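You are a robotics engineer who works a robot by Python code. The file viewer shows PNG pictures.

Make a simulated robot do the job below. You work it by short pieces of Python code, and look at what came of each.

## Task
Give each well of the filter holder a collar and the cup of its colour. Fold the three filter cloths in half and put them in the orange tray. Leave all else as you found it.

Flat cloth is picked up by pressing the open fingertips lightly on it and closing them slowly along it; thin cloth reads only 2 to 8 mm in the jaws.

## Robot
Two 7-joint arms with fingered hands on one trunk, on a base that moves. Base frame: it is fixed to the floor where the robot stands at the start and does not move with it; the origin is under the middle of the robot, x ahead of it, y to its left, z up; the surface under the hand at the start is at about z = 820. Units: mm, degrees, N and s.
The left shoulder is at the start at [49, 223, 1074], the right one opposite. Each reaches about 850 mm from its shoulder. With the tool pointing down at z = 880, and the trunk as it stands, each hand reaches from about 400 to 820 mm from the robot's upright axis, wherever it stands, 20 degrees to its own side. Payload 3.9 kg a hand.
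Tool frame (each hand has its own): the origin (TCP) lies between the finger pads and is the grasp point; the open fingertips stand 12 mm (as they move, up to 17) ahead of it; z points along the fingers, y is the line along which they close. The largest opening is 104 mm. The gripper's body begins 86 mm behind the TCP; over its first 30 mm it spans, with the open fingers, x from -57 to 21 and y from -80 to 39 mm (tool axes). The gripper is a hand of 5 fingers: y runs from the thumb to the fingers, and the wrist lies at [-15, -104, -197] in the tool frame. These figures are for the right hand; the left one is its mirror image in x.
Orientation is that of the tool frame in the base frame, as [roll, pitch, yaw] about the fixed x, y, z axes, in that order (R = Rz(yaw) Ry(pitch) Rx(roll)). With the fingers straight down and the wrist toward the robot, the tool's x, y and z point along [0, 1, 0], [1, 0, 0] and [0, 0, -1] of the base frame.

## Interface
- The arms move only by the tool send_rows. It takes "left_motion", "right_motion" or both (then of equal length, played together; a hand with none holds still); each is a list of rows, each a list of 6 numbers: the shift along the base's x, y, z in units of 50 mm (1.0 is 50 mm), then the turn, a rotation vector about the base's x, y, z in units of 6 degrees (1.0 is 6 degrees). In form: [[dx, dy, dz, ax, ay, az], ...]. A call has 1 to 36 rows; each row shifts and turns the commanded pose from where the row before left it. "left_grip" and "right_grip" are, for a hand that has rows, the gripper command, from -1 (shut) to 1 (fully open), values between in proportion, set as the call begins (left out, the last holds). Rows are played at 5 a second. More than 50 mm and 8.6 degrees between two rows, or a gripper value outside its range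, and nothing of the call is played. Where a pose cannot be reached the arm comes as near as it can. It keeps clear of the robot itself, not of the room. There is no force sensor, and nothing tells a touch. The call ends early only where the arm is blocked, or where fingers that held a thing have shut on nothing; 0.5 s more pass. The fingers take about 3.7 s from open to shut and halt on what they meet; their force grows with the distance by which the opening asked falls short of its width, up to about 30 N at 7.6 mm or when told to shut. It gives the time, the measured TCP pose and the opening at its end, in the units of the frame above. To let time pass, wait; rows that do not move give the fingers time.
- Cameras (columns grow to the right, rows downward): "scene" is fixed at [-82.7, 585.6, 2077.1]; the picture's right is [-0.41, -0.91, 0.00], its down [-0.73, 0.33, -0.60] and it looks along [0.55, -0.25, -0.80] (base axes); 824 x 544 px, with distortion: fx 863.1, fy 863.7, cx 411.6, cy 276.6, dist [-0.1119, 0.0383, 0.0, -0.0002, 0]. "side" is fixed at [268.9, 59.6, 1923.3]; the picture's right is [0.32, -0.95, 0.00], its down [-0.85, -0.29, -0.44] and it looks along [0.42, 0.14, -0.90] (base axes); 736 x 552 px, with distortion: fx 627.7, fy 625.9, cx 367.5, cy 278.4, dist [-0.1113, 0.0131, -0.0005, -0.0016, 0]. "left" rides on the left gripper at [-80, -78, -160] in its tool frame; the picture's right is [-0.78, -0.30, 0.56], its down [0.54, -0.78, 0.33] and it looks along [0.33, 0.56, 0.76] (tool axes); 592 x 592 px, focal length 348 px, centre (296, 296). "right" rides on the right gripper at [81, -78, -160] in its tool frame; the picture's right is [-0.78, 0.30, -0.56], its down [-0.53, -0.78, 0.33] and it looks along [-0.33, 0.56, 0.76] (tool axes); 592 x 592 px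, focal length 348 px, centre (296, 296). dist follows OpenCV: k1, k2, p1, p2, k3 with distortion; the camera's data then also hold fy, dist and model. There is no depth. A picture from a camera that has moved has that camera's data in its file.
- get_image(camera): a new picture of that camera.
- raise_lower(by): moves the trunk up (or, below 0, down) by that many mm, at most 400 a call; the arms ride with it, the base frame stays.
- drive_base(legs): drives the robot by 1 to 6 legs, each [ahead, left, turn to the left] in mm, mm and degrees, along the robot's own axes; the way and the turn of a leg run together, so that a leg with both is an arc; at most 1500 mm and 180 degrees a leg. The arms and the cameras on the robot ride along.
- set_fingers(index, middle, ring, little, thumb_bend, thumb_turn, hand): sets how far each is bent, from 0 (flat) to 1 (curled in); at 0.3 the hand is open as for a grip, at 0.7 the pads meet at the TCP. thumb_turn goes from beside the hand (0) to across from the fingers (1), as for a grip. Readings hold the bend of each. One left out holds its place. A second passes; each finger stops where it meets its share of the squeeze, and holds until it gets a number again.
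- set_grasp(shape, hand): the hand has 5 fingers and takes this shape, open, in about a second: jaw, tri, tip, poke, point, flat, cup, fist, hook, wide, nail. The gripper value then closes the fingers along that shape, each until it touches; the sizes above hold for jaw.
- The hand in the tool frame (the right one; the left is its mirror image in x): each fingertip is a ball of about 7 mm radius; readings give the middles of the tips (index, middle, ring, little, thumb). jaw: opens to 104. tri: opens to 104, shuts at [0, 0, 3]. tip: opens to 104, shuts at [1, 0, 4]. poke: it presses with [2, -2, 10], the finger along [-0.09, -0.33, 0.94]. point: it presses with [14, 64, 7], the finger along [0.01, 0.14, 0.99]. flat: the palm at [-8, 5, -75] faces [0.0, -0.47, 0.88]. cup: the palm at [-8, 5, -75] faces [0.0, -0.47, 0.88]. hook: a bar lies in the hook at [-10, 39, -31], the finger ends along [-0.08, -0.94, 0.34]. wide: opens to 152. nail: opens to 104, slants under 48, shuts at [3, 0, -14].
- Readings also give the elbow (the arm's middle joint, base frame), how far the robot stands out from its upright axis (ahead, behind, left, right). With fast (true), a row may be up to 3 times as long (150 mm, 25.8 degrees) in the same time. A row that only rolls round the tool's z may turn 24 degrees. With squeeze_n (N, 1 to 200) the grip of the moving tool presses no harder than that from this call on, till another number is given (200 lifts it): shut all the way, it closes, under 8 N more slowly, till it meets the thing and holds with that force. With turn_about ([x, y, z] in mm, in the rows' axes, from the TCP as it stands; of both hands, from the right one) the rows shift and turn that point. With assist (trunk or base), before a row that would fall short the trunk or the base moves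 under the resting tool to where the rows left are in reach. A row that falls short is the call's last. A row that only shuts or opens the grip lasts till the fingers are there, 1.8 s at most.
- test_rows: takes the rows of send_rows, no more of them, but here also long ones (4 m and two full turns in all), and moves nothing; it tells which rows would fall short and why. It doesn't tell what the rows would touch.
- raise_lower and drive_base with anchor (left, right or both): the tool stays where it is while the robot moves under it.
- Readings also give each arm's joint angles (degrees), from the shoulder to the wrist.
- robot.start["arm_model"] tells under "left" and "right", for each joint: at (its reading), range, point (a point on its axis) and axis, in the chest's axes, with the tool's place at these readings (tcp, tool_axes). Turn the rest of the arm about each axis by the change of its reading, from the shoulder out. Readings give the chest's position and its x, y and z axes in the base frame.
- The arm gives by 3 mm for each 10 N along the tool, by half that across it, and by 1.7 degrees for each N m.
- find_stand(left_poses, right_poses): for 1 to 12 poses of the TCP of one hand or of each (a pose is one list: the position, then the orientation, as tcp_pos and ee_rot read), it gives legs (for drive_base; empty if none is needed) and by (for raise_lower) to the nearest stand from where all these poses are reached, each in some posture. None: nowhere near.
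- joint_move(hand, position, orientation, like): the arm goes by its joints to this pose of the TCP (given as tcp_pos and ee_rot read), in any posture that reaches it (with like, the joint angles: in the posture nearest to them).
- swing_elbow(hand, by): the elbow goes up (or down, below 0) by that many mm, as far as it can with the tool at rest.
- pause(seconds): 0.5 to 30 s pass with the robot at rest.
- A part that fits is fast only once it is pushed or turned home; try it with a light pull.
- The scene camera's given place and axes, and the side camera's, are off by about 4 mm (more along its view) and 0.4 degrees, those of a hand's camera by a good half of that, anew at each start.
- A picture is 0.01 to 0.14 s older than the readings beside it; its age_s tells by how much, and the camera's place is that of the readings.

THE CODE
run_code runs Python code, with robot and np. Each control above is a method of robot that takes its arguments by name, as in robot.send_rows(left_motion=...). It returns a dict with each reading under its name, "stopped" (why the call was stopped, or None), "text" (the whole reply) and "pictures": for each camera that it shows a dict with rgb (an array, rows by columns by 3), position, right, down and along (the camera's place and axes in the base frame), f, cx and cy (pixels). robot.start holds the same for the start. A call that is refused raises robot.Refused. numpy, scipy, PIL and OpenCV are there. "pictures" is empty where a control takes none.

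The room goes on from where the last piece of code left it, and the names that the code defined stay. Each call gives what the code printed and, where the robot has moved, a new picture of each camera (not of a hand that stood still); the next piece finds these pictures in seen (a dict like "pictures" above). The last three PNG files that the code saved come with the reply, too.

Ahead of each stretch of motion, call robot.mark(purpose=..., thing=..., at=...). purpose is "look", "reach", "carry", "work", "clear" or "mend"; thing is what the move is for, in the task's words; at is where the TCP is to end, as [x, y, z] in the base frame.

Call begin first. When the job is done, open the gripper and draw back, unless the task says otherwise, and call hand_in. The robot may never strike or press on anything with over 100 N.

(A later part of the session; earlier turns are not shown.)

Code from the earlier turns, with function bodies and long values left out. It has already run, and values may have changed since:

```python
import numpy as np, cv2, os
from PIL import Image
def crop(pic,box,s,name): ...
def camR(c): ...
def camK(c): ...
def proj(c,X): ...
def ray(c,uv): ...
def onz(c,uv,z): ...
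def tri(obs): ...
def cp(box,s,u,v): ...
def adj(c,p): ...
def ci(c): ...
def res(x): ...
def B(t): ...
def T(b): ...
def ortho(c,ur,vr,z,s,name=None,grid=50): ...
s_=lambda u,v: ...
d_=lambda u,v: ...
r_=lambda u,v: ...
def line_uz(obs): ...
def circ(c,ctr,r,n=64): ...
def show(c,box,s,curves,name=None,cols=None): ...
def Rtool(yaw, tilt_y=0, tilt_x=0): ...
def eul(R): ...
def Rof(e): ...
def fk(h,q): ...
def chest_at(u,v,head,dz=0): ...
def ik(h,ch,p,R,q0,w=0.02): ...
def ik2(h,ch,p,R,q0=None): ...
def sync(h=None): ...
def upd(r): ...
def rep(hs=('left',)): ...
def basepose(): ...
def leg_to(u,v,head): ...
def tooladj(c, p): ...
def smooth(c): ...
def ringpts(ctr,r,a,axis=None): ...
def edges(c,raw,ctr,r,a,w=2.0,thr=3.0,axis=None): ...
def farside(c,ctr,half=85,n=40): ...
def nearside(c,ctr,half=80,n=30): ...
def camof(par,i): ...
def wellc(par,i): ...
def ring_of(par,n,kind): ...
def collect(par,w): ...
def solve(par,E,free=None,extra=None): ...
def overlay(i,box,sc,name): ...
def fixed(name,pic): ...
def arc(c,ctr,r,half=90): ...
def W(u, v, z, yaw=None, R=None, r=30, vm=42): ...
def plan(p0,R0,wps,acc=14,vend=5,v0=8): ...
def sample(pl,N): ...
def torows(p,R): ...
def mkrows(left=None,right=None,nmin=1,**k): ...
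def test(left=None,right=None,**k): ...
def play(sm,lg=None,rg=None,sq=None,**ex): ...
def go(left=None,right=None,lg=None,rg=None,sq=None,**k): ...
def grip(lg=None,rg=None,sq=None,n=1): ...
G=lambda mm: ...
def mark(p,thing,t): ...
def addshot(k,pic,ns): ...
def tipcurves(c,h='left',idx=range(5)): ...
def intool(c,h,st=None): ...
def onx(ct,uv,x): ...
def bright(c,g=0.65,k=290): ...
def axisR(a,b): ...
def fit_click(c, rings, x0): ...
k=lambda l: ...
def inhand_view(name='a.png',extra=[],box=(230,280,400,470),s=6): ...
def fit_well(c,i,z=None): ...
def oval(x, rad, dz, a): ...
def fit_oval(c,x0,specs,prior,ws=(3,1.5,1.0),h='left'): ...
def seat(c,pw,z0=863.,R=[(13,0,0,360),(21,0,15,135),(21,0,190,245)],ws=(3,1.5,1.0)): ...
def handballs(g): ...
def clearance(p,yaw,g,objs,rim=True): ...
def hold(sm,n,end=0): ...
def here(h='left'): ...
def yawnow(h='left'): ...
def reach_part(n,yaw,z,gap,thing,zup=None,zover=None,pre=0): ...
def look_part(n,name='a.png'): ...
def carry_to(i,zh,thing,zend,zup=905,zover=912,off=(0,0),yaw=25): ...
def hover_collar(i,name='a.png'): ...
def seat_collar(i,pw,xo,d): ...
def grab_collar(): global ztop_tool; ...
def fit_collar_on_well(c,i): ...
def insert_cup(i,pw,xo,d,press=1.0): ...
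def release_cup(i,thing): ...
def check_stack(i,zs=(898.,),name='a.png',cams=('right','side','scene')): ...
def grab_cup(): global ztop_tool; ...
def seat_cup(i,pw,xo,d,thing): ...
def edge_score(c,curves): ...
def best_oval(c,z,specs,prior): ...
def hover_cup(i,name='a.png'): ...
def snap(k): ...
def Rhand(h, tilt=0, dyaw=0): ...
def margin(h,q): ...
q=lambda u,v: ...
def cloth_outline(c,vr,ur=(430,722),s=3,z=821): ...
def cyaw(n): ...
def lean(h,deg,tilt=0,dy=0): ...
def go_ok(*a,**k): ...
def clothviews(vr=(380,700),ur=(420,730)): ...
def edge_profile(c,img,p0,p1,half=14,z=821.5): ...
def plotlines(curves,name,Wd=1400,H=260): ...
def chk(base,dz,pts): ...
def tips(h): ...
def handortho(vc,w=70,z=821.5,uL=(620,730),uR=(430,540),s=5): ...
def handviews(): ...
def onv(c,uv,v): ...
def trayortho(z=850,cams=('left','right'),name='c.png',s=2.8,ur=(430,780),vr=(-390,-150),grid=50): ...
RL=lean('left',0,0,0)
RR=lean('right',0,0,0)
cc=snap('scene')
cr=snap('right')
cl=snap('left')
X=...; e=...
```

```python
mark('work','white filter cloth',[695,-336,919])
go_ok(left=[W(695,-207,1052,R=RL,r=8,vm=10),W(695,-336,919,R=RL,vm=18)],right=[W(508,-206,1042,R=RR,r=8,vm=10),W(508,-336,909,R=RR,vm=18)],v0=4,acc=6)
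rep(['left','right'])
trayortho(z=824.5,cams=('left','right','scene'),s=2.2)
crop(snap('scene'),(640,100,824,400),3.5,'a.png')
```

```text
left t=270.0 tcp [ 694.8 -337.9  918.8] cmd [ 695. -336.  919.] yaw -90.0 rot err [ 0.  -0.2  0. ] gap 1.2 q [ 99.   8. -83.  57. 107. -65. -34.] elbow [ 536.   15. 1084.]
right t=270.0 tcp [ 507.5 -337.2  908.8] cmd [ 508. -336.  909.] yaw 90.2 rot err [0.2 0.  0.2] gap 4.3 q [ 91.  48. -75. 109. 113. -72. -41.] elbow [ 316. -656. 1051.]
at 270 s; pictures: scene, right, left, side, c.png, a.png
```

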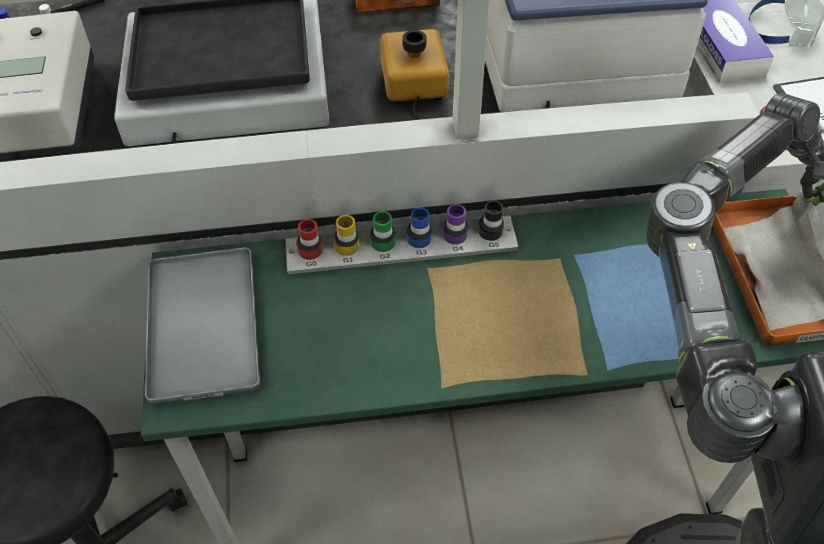

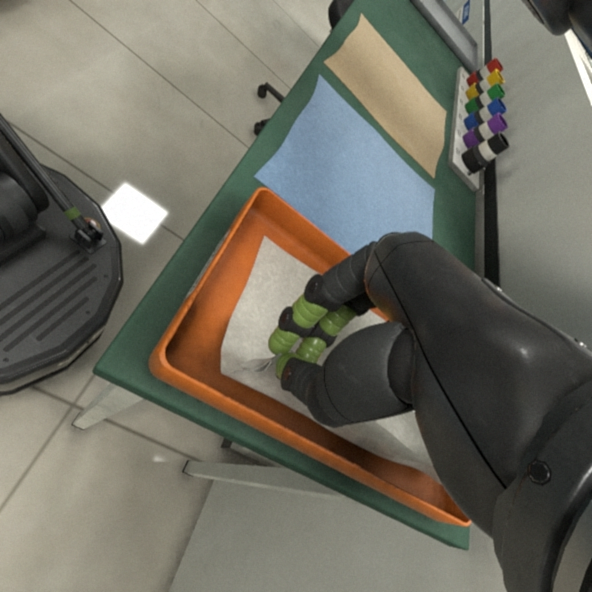

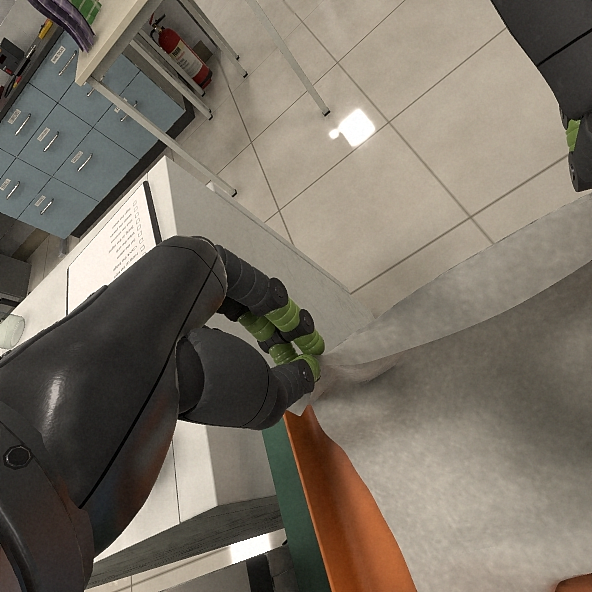

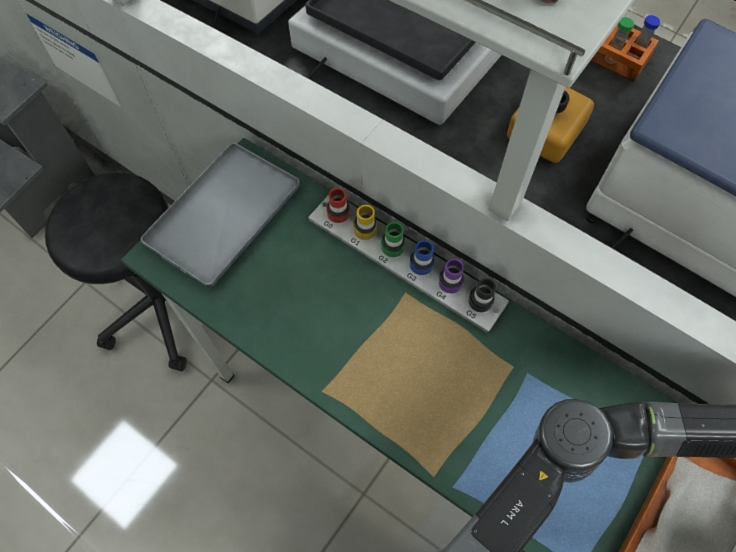

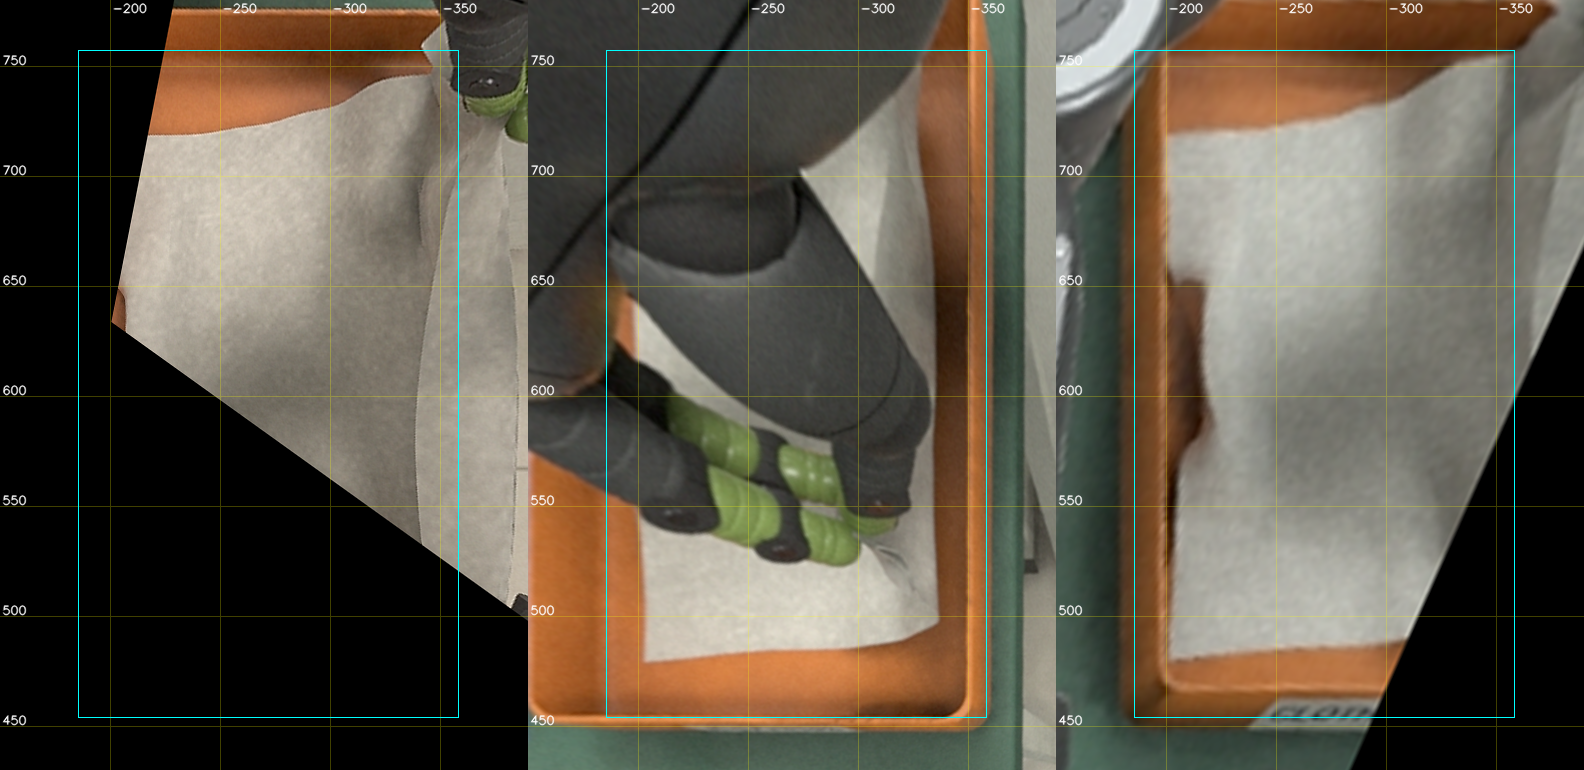

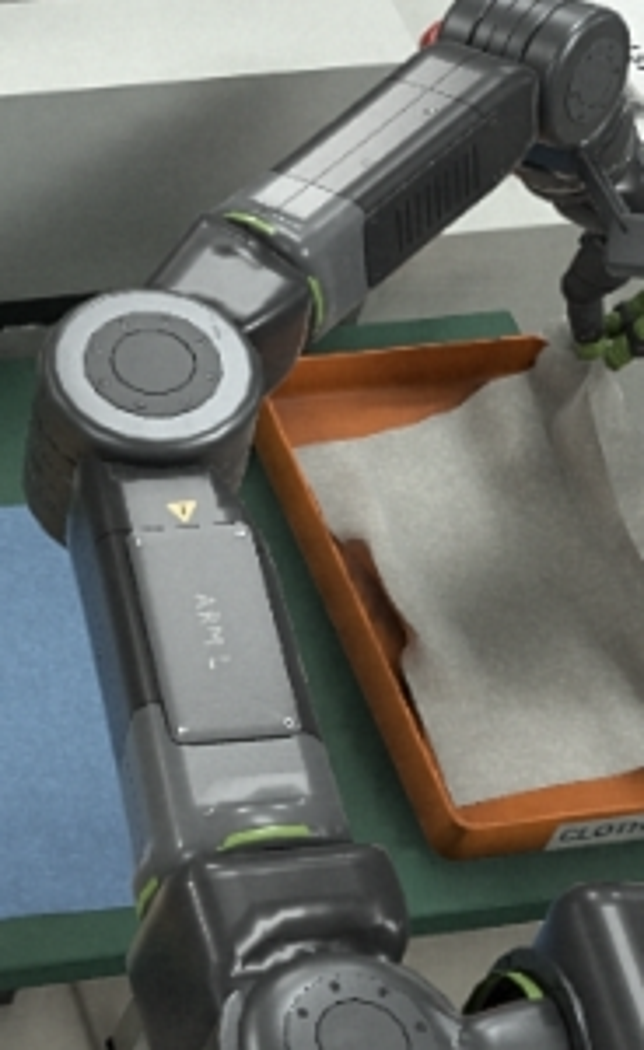

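```python
RL=lean('left',0,12,0); RR=lean('right',0,12,0)
mark('work','white filter cloth',[695,-224,866])
go_ok(left=[W(695,-282,912,R=lean('left',0,6,0),r=35,vm=18),W(695,-224,866,R=RL,vm=15)],right=[W(508,-287,904,R=lean('right',0,6,0),r=35,vm=18),W(508,-235,870,R=RR,vm=15)],v0=4,acc=6)
rep(['left','right'])
trayortho(z=826,cams=('left','right','scene'),s=2.2)
crop(snap('scene'),(680,150,824,370),5,'a.png');crop(bright(snap('left'),0.8,270),(240,140,592,592),2.8,'b.png')
```

```text
left t=272.9 tcp [ 694.4 -225.9  866. ] cmd [ 695. -224.  866.] yaw -89.9 rot err [ 0.2 -0.1  0.1] gap 1.2 q [ 98.  20. -90.  69. 104. -69. -33.] elbow [ 535.   85. 1079.]
right t=272.9 tcp [ 507.3 -236.6  869.7] cmd [ 508. -235.  870.] yaw 90.1 rot err [ 0.3 -0.3  0.1] gap 4.3 q [ 82.  39. -76. 110. 108. -56. -39.] elbow [ 344. -625. 1007.]
at 273 s; pictures: scene, right, left, side, c.png, a.png, b.png
```

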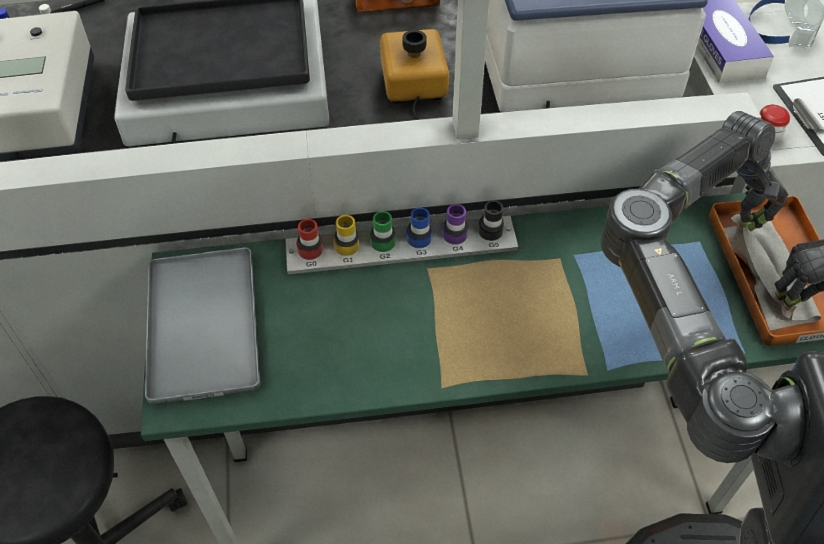

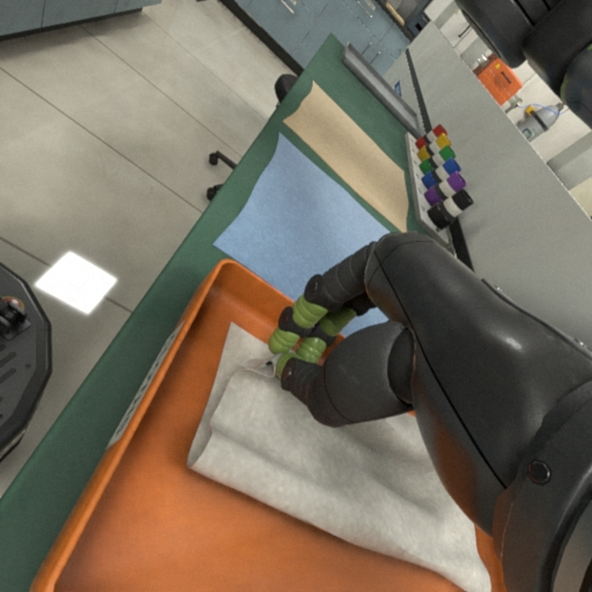

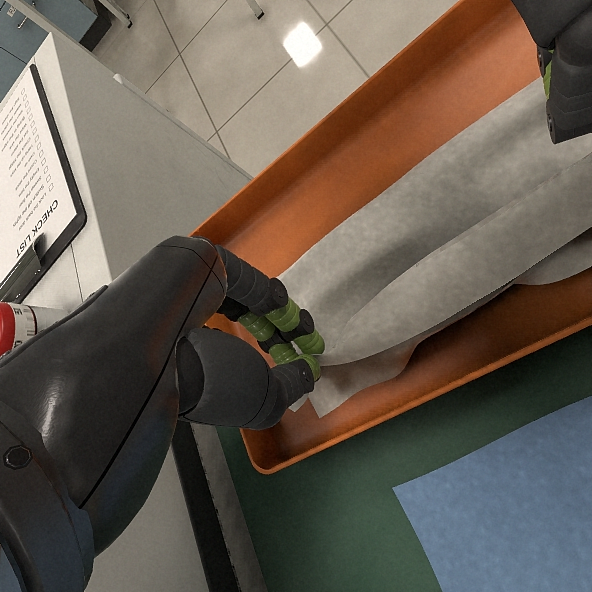

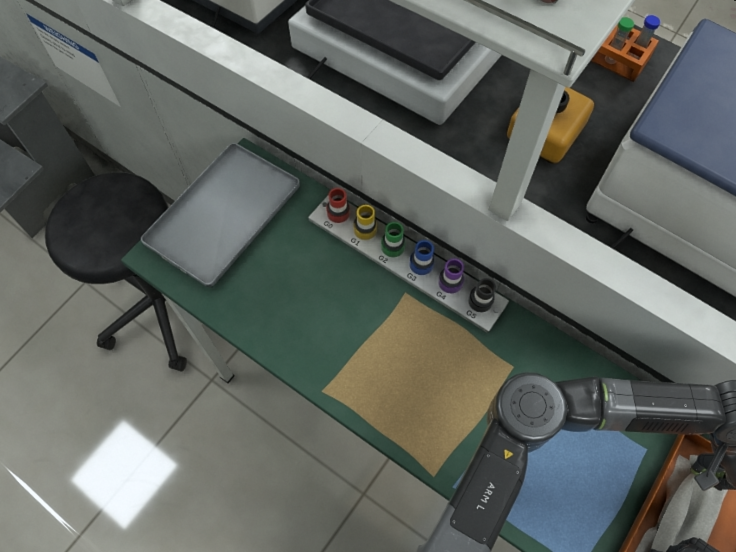

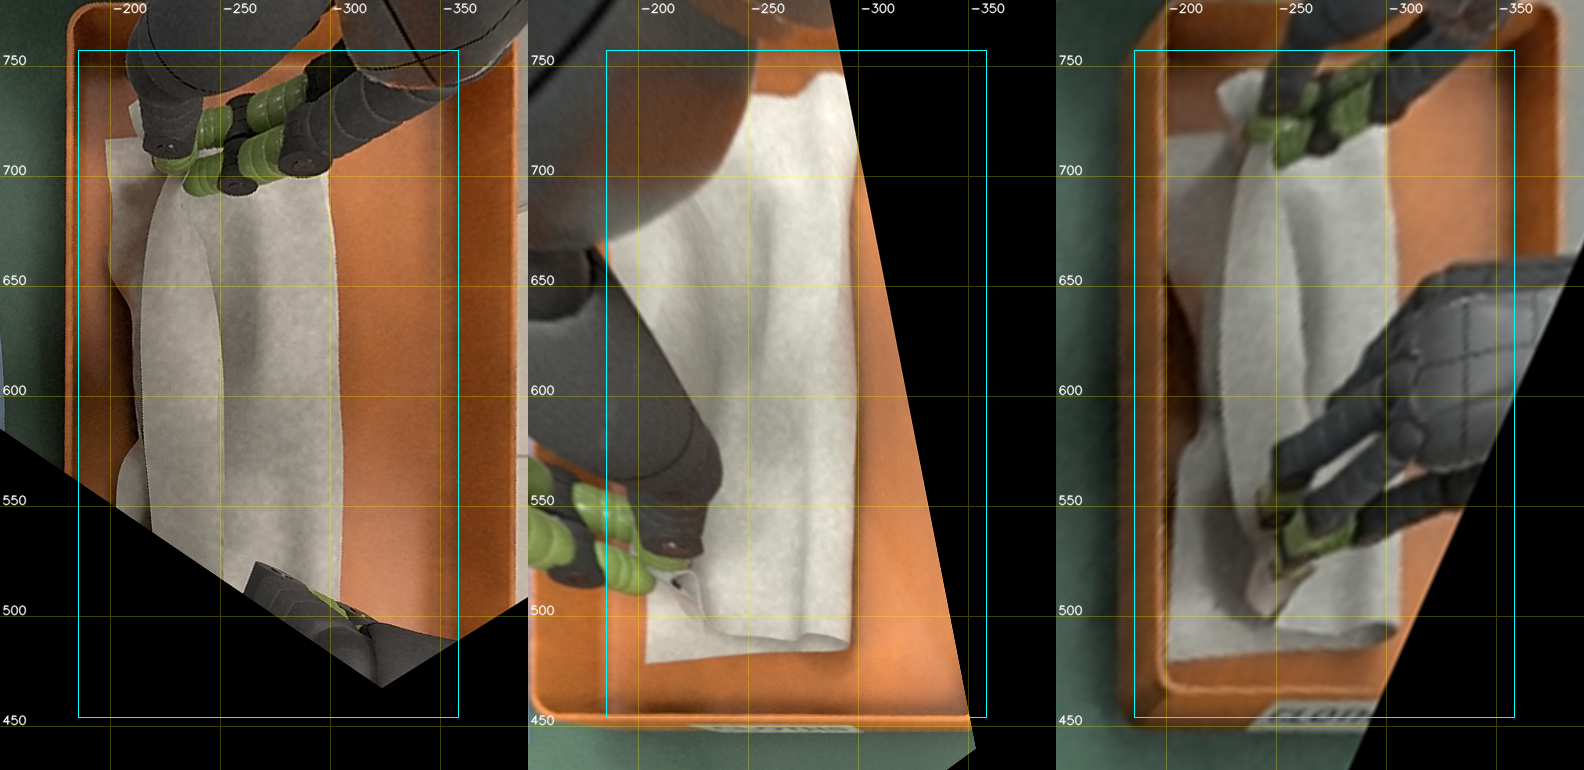

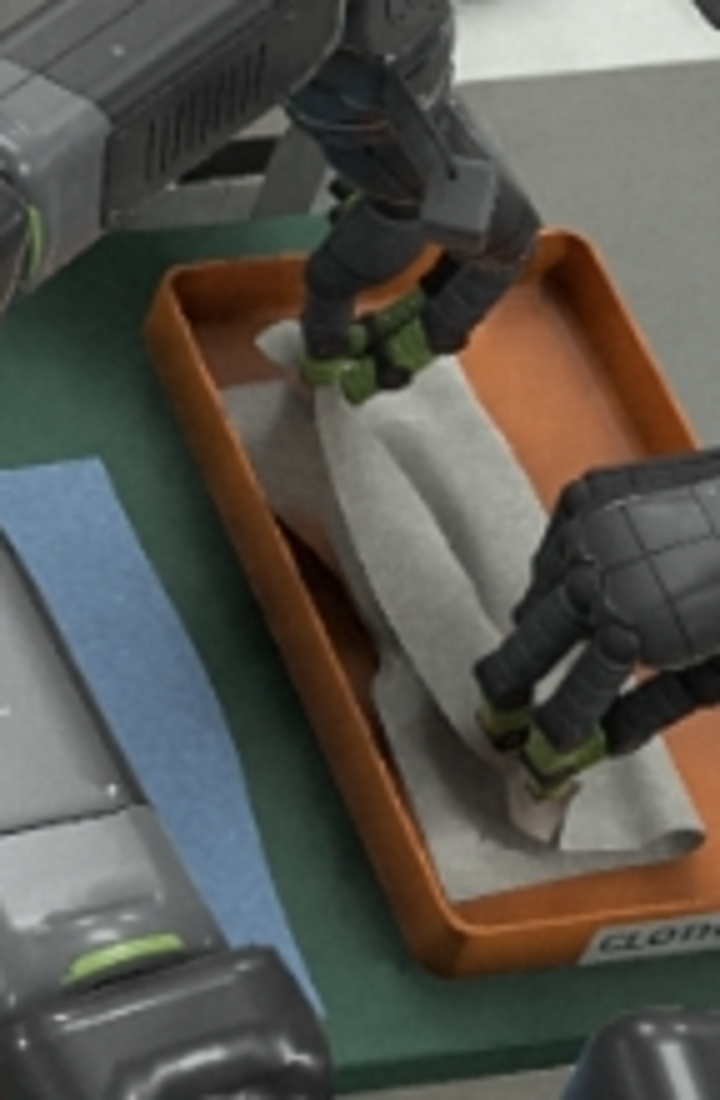

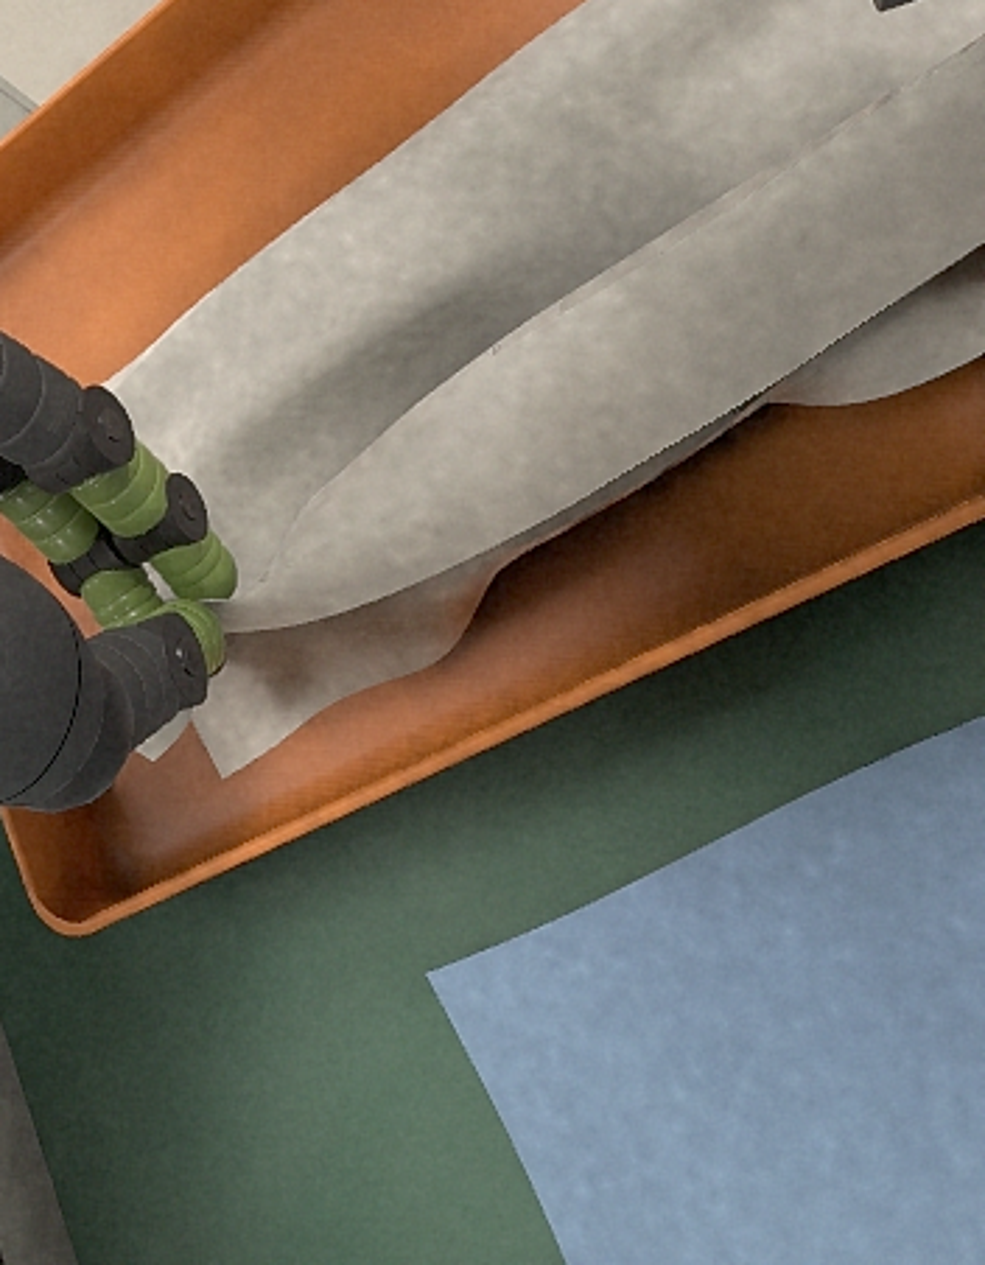

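```python
go_ok(left=[W(694,-231,846,R=RL,vm=6)],right=[W(507,-243,849,R=RR,vm=6)],v0=4,acc=6)
rep(['left','right'])
trayortho(z=826,cams=('left','right','scene'),s=2.2)
crop(snap('scene'),(680,150,824,370),5,'a.png');crop(bright(snap('right'),0.8,270),(140,280,480,592),3.4,'b.png')
```

```text
left t=274.2 tcp [ 692.6 -233.   846.1] cmd [ 694. -231.  846.] yaw -89.9 rot err [0.2 0.  0.1] gap 1.2 q [ 96.  19. -90.  68. 102. -68. -33.] elbow [ 535.   80. 1069.]
right t=274.2 tcp [ 506.8 -244.6  848.6] cmd [ 507. -243.  849.] yaw 90.1 rot err [ 0.3 -0.3  0.1] gap 4.3 q [ 79.  40. -77. 110. 108. -55. -42.] elbow [ 337. -629.  996.]
at 274 s; pictures: scene, right, left, side, c.png, a.png, b.png
```

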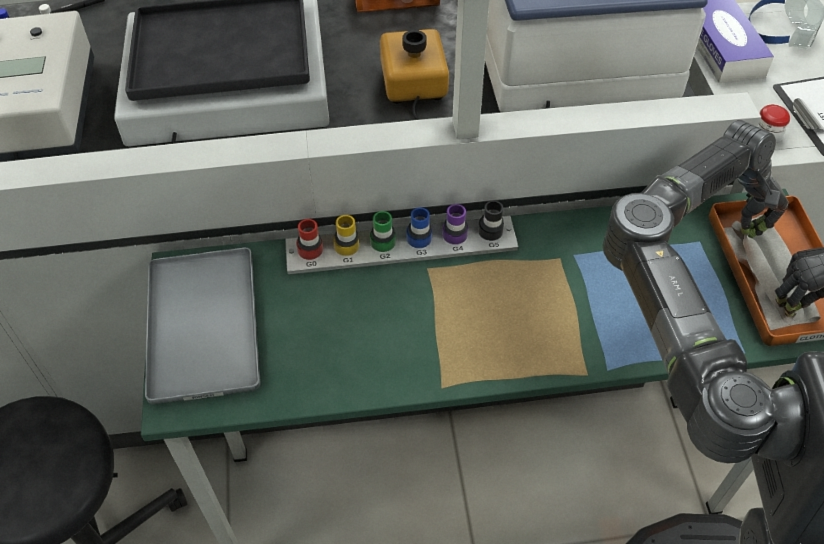

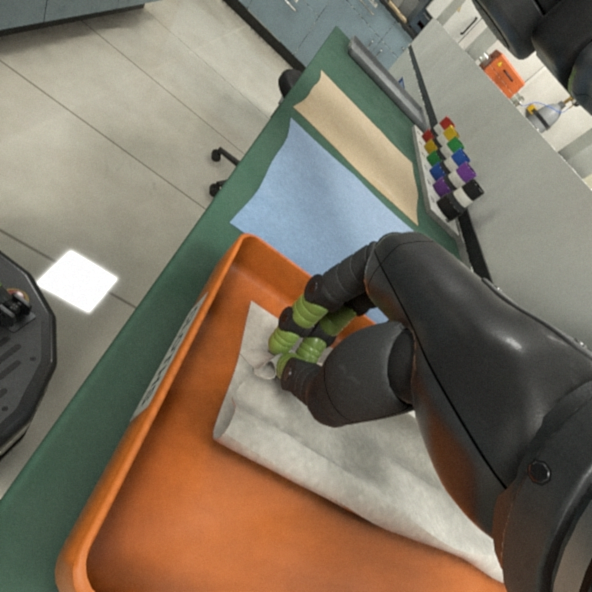

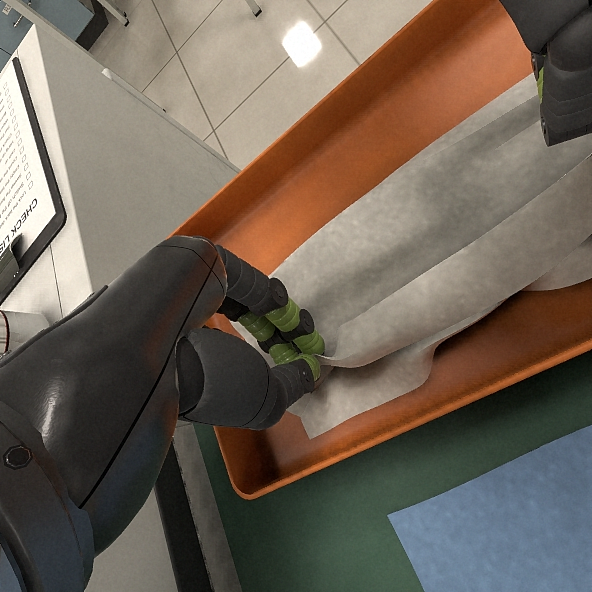

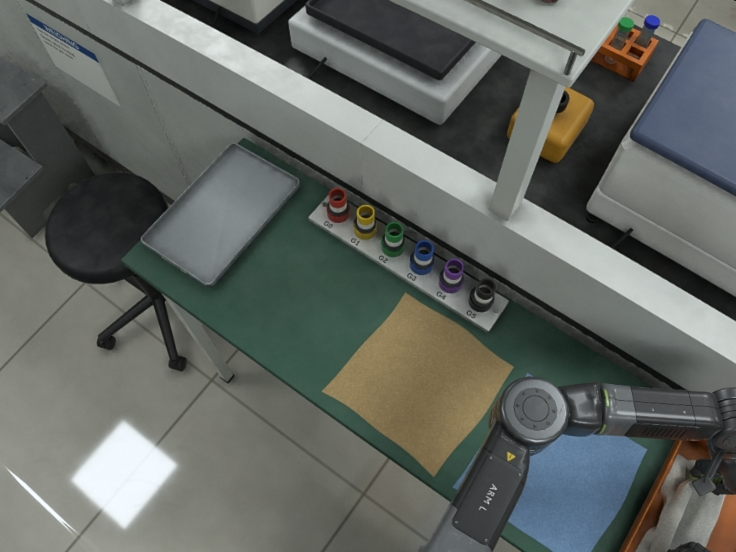

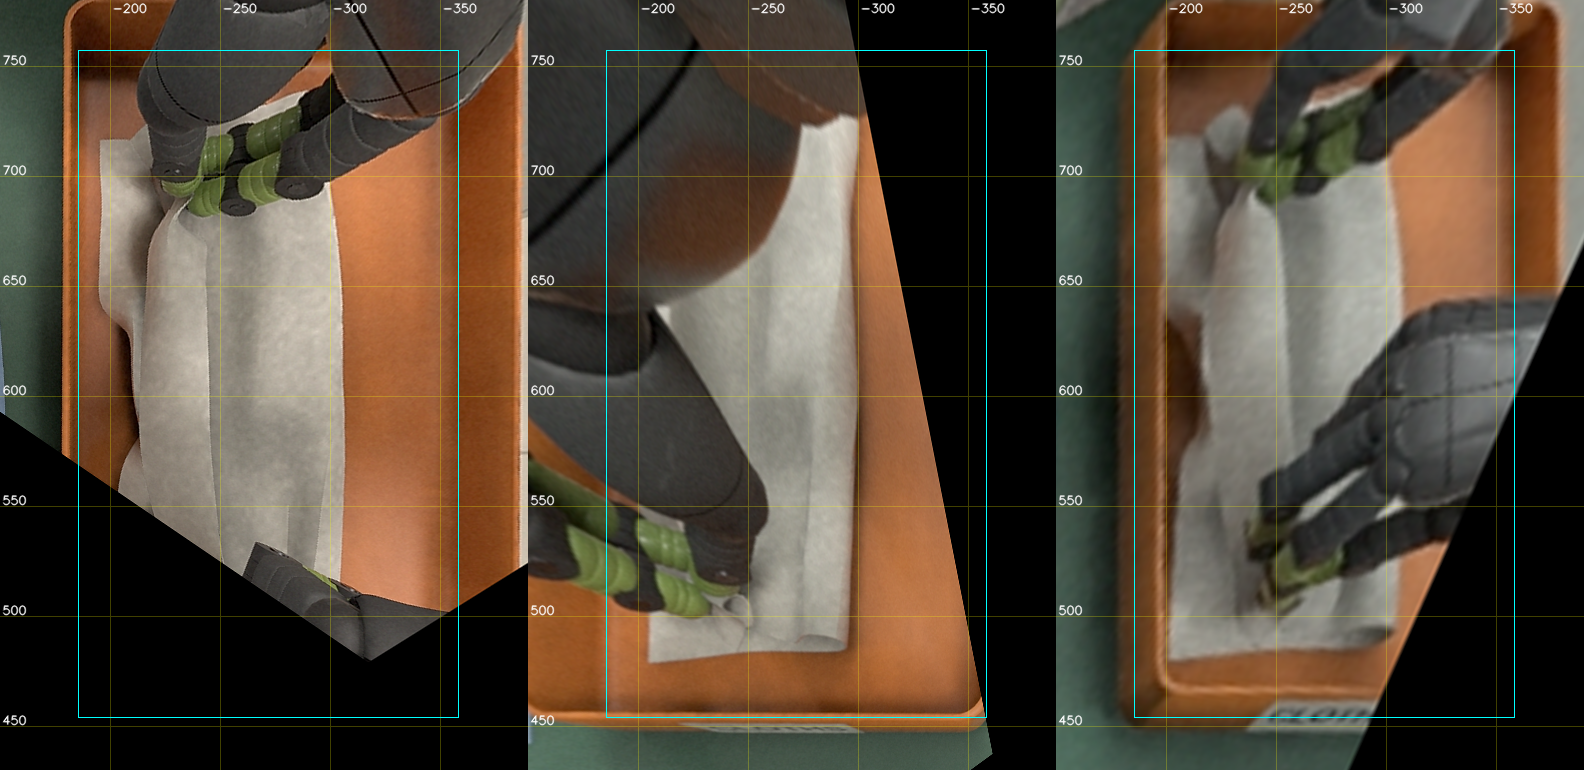

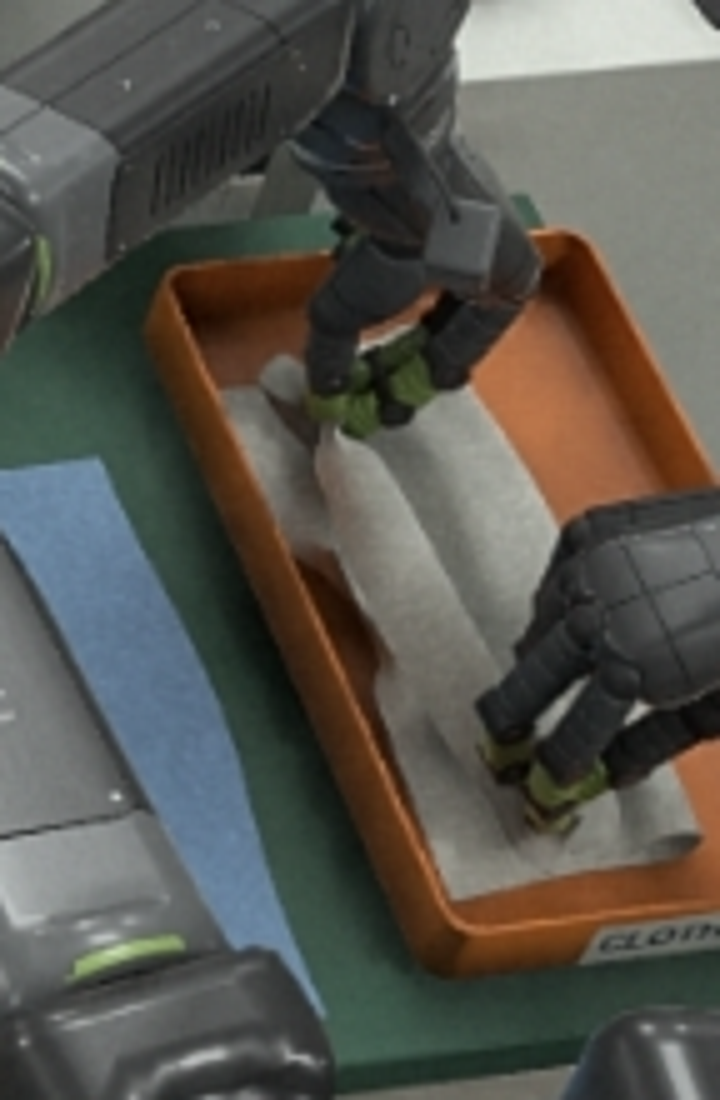

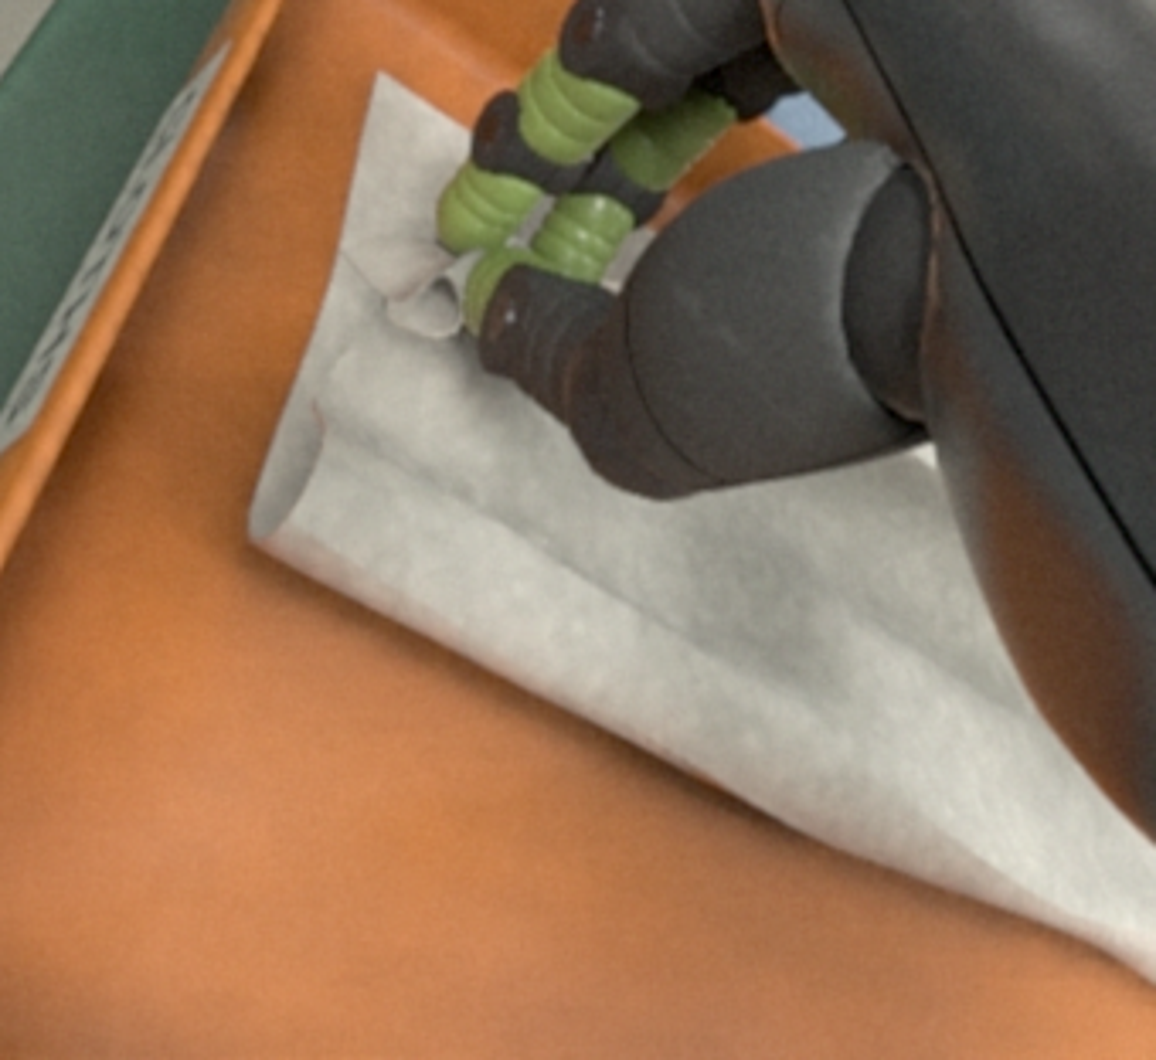

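```python
RL=lean('left',0,8,0); RR=lean('right',0,8,0)
mark('work','white filter cloth',[694,-214,841])
go_ok(left=[W(694,-220,862,R=RL,r=6,vm=7),W(694,-212,858,R=RL,r=4,vm=7),W(694,-214,841,R=RL,vm=6)],right=[W(507,-228,868,R=RR,r=6,vm=7),W(507,-216,864,R=RR,r=4,vm=7),W(507,-221,843,R=RR,vm=6)],v0=4,acc=6)
rep(['left','right'])
trayortho(z=826,cams=('left','right','scene'),s=2.2)
crop(snap('scene'),(680,150,824,370),5,'a.png');crop(bright(snap('left'),0.8,270),(240,140,592,592),2.8,'b.png')
```

```text
left t=276.5 tcp [ 693.  -215.7  841. ] cmd [ 694. -214.  841.] yaw -89.9 rot err [0.1 0.1 0.1] gap 1.2 q [ 95.  24. -89.  73. 104. -64. -35.] elbow [ 531.  109. 1060.]
right t=276.5 tcp [ 507.3 -222.3  843.1] cmd [ 507. -221.  843.] yaw 89.9 rot err [ 0.3  0.  -0.1] gap 4.2 q [ 82.  36. -79. 109. 102. -56. -35.] elbow [ 359. -610. 1001.]
at 277 s; pictures: scene, right, left, side, c.png, a.png, b.png
```

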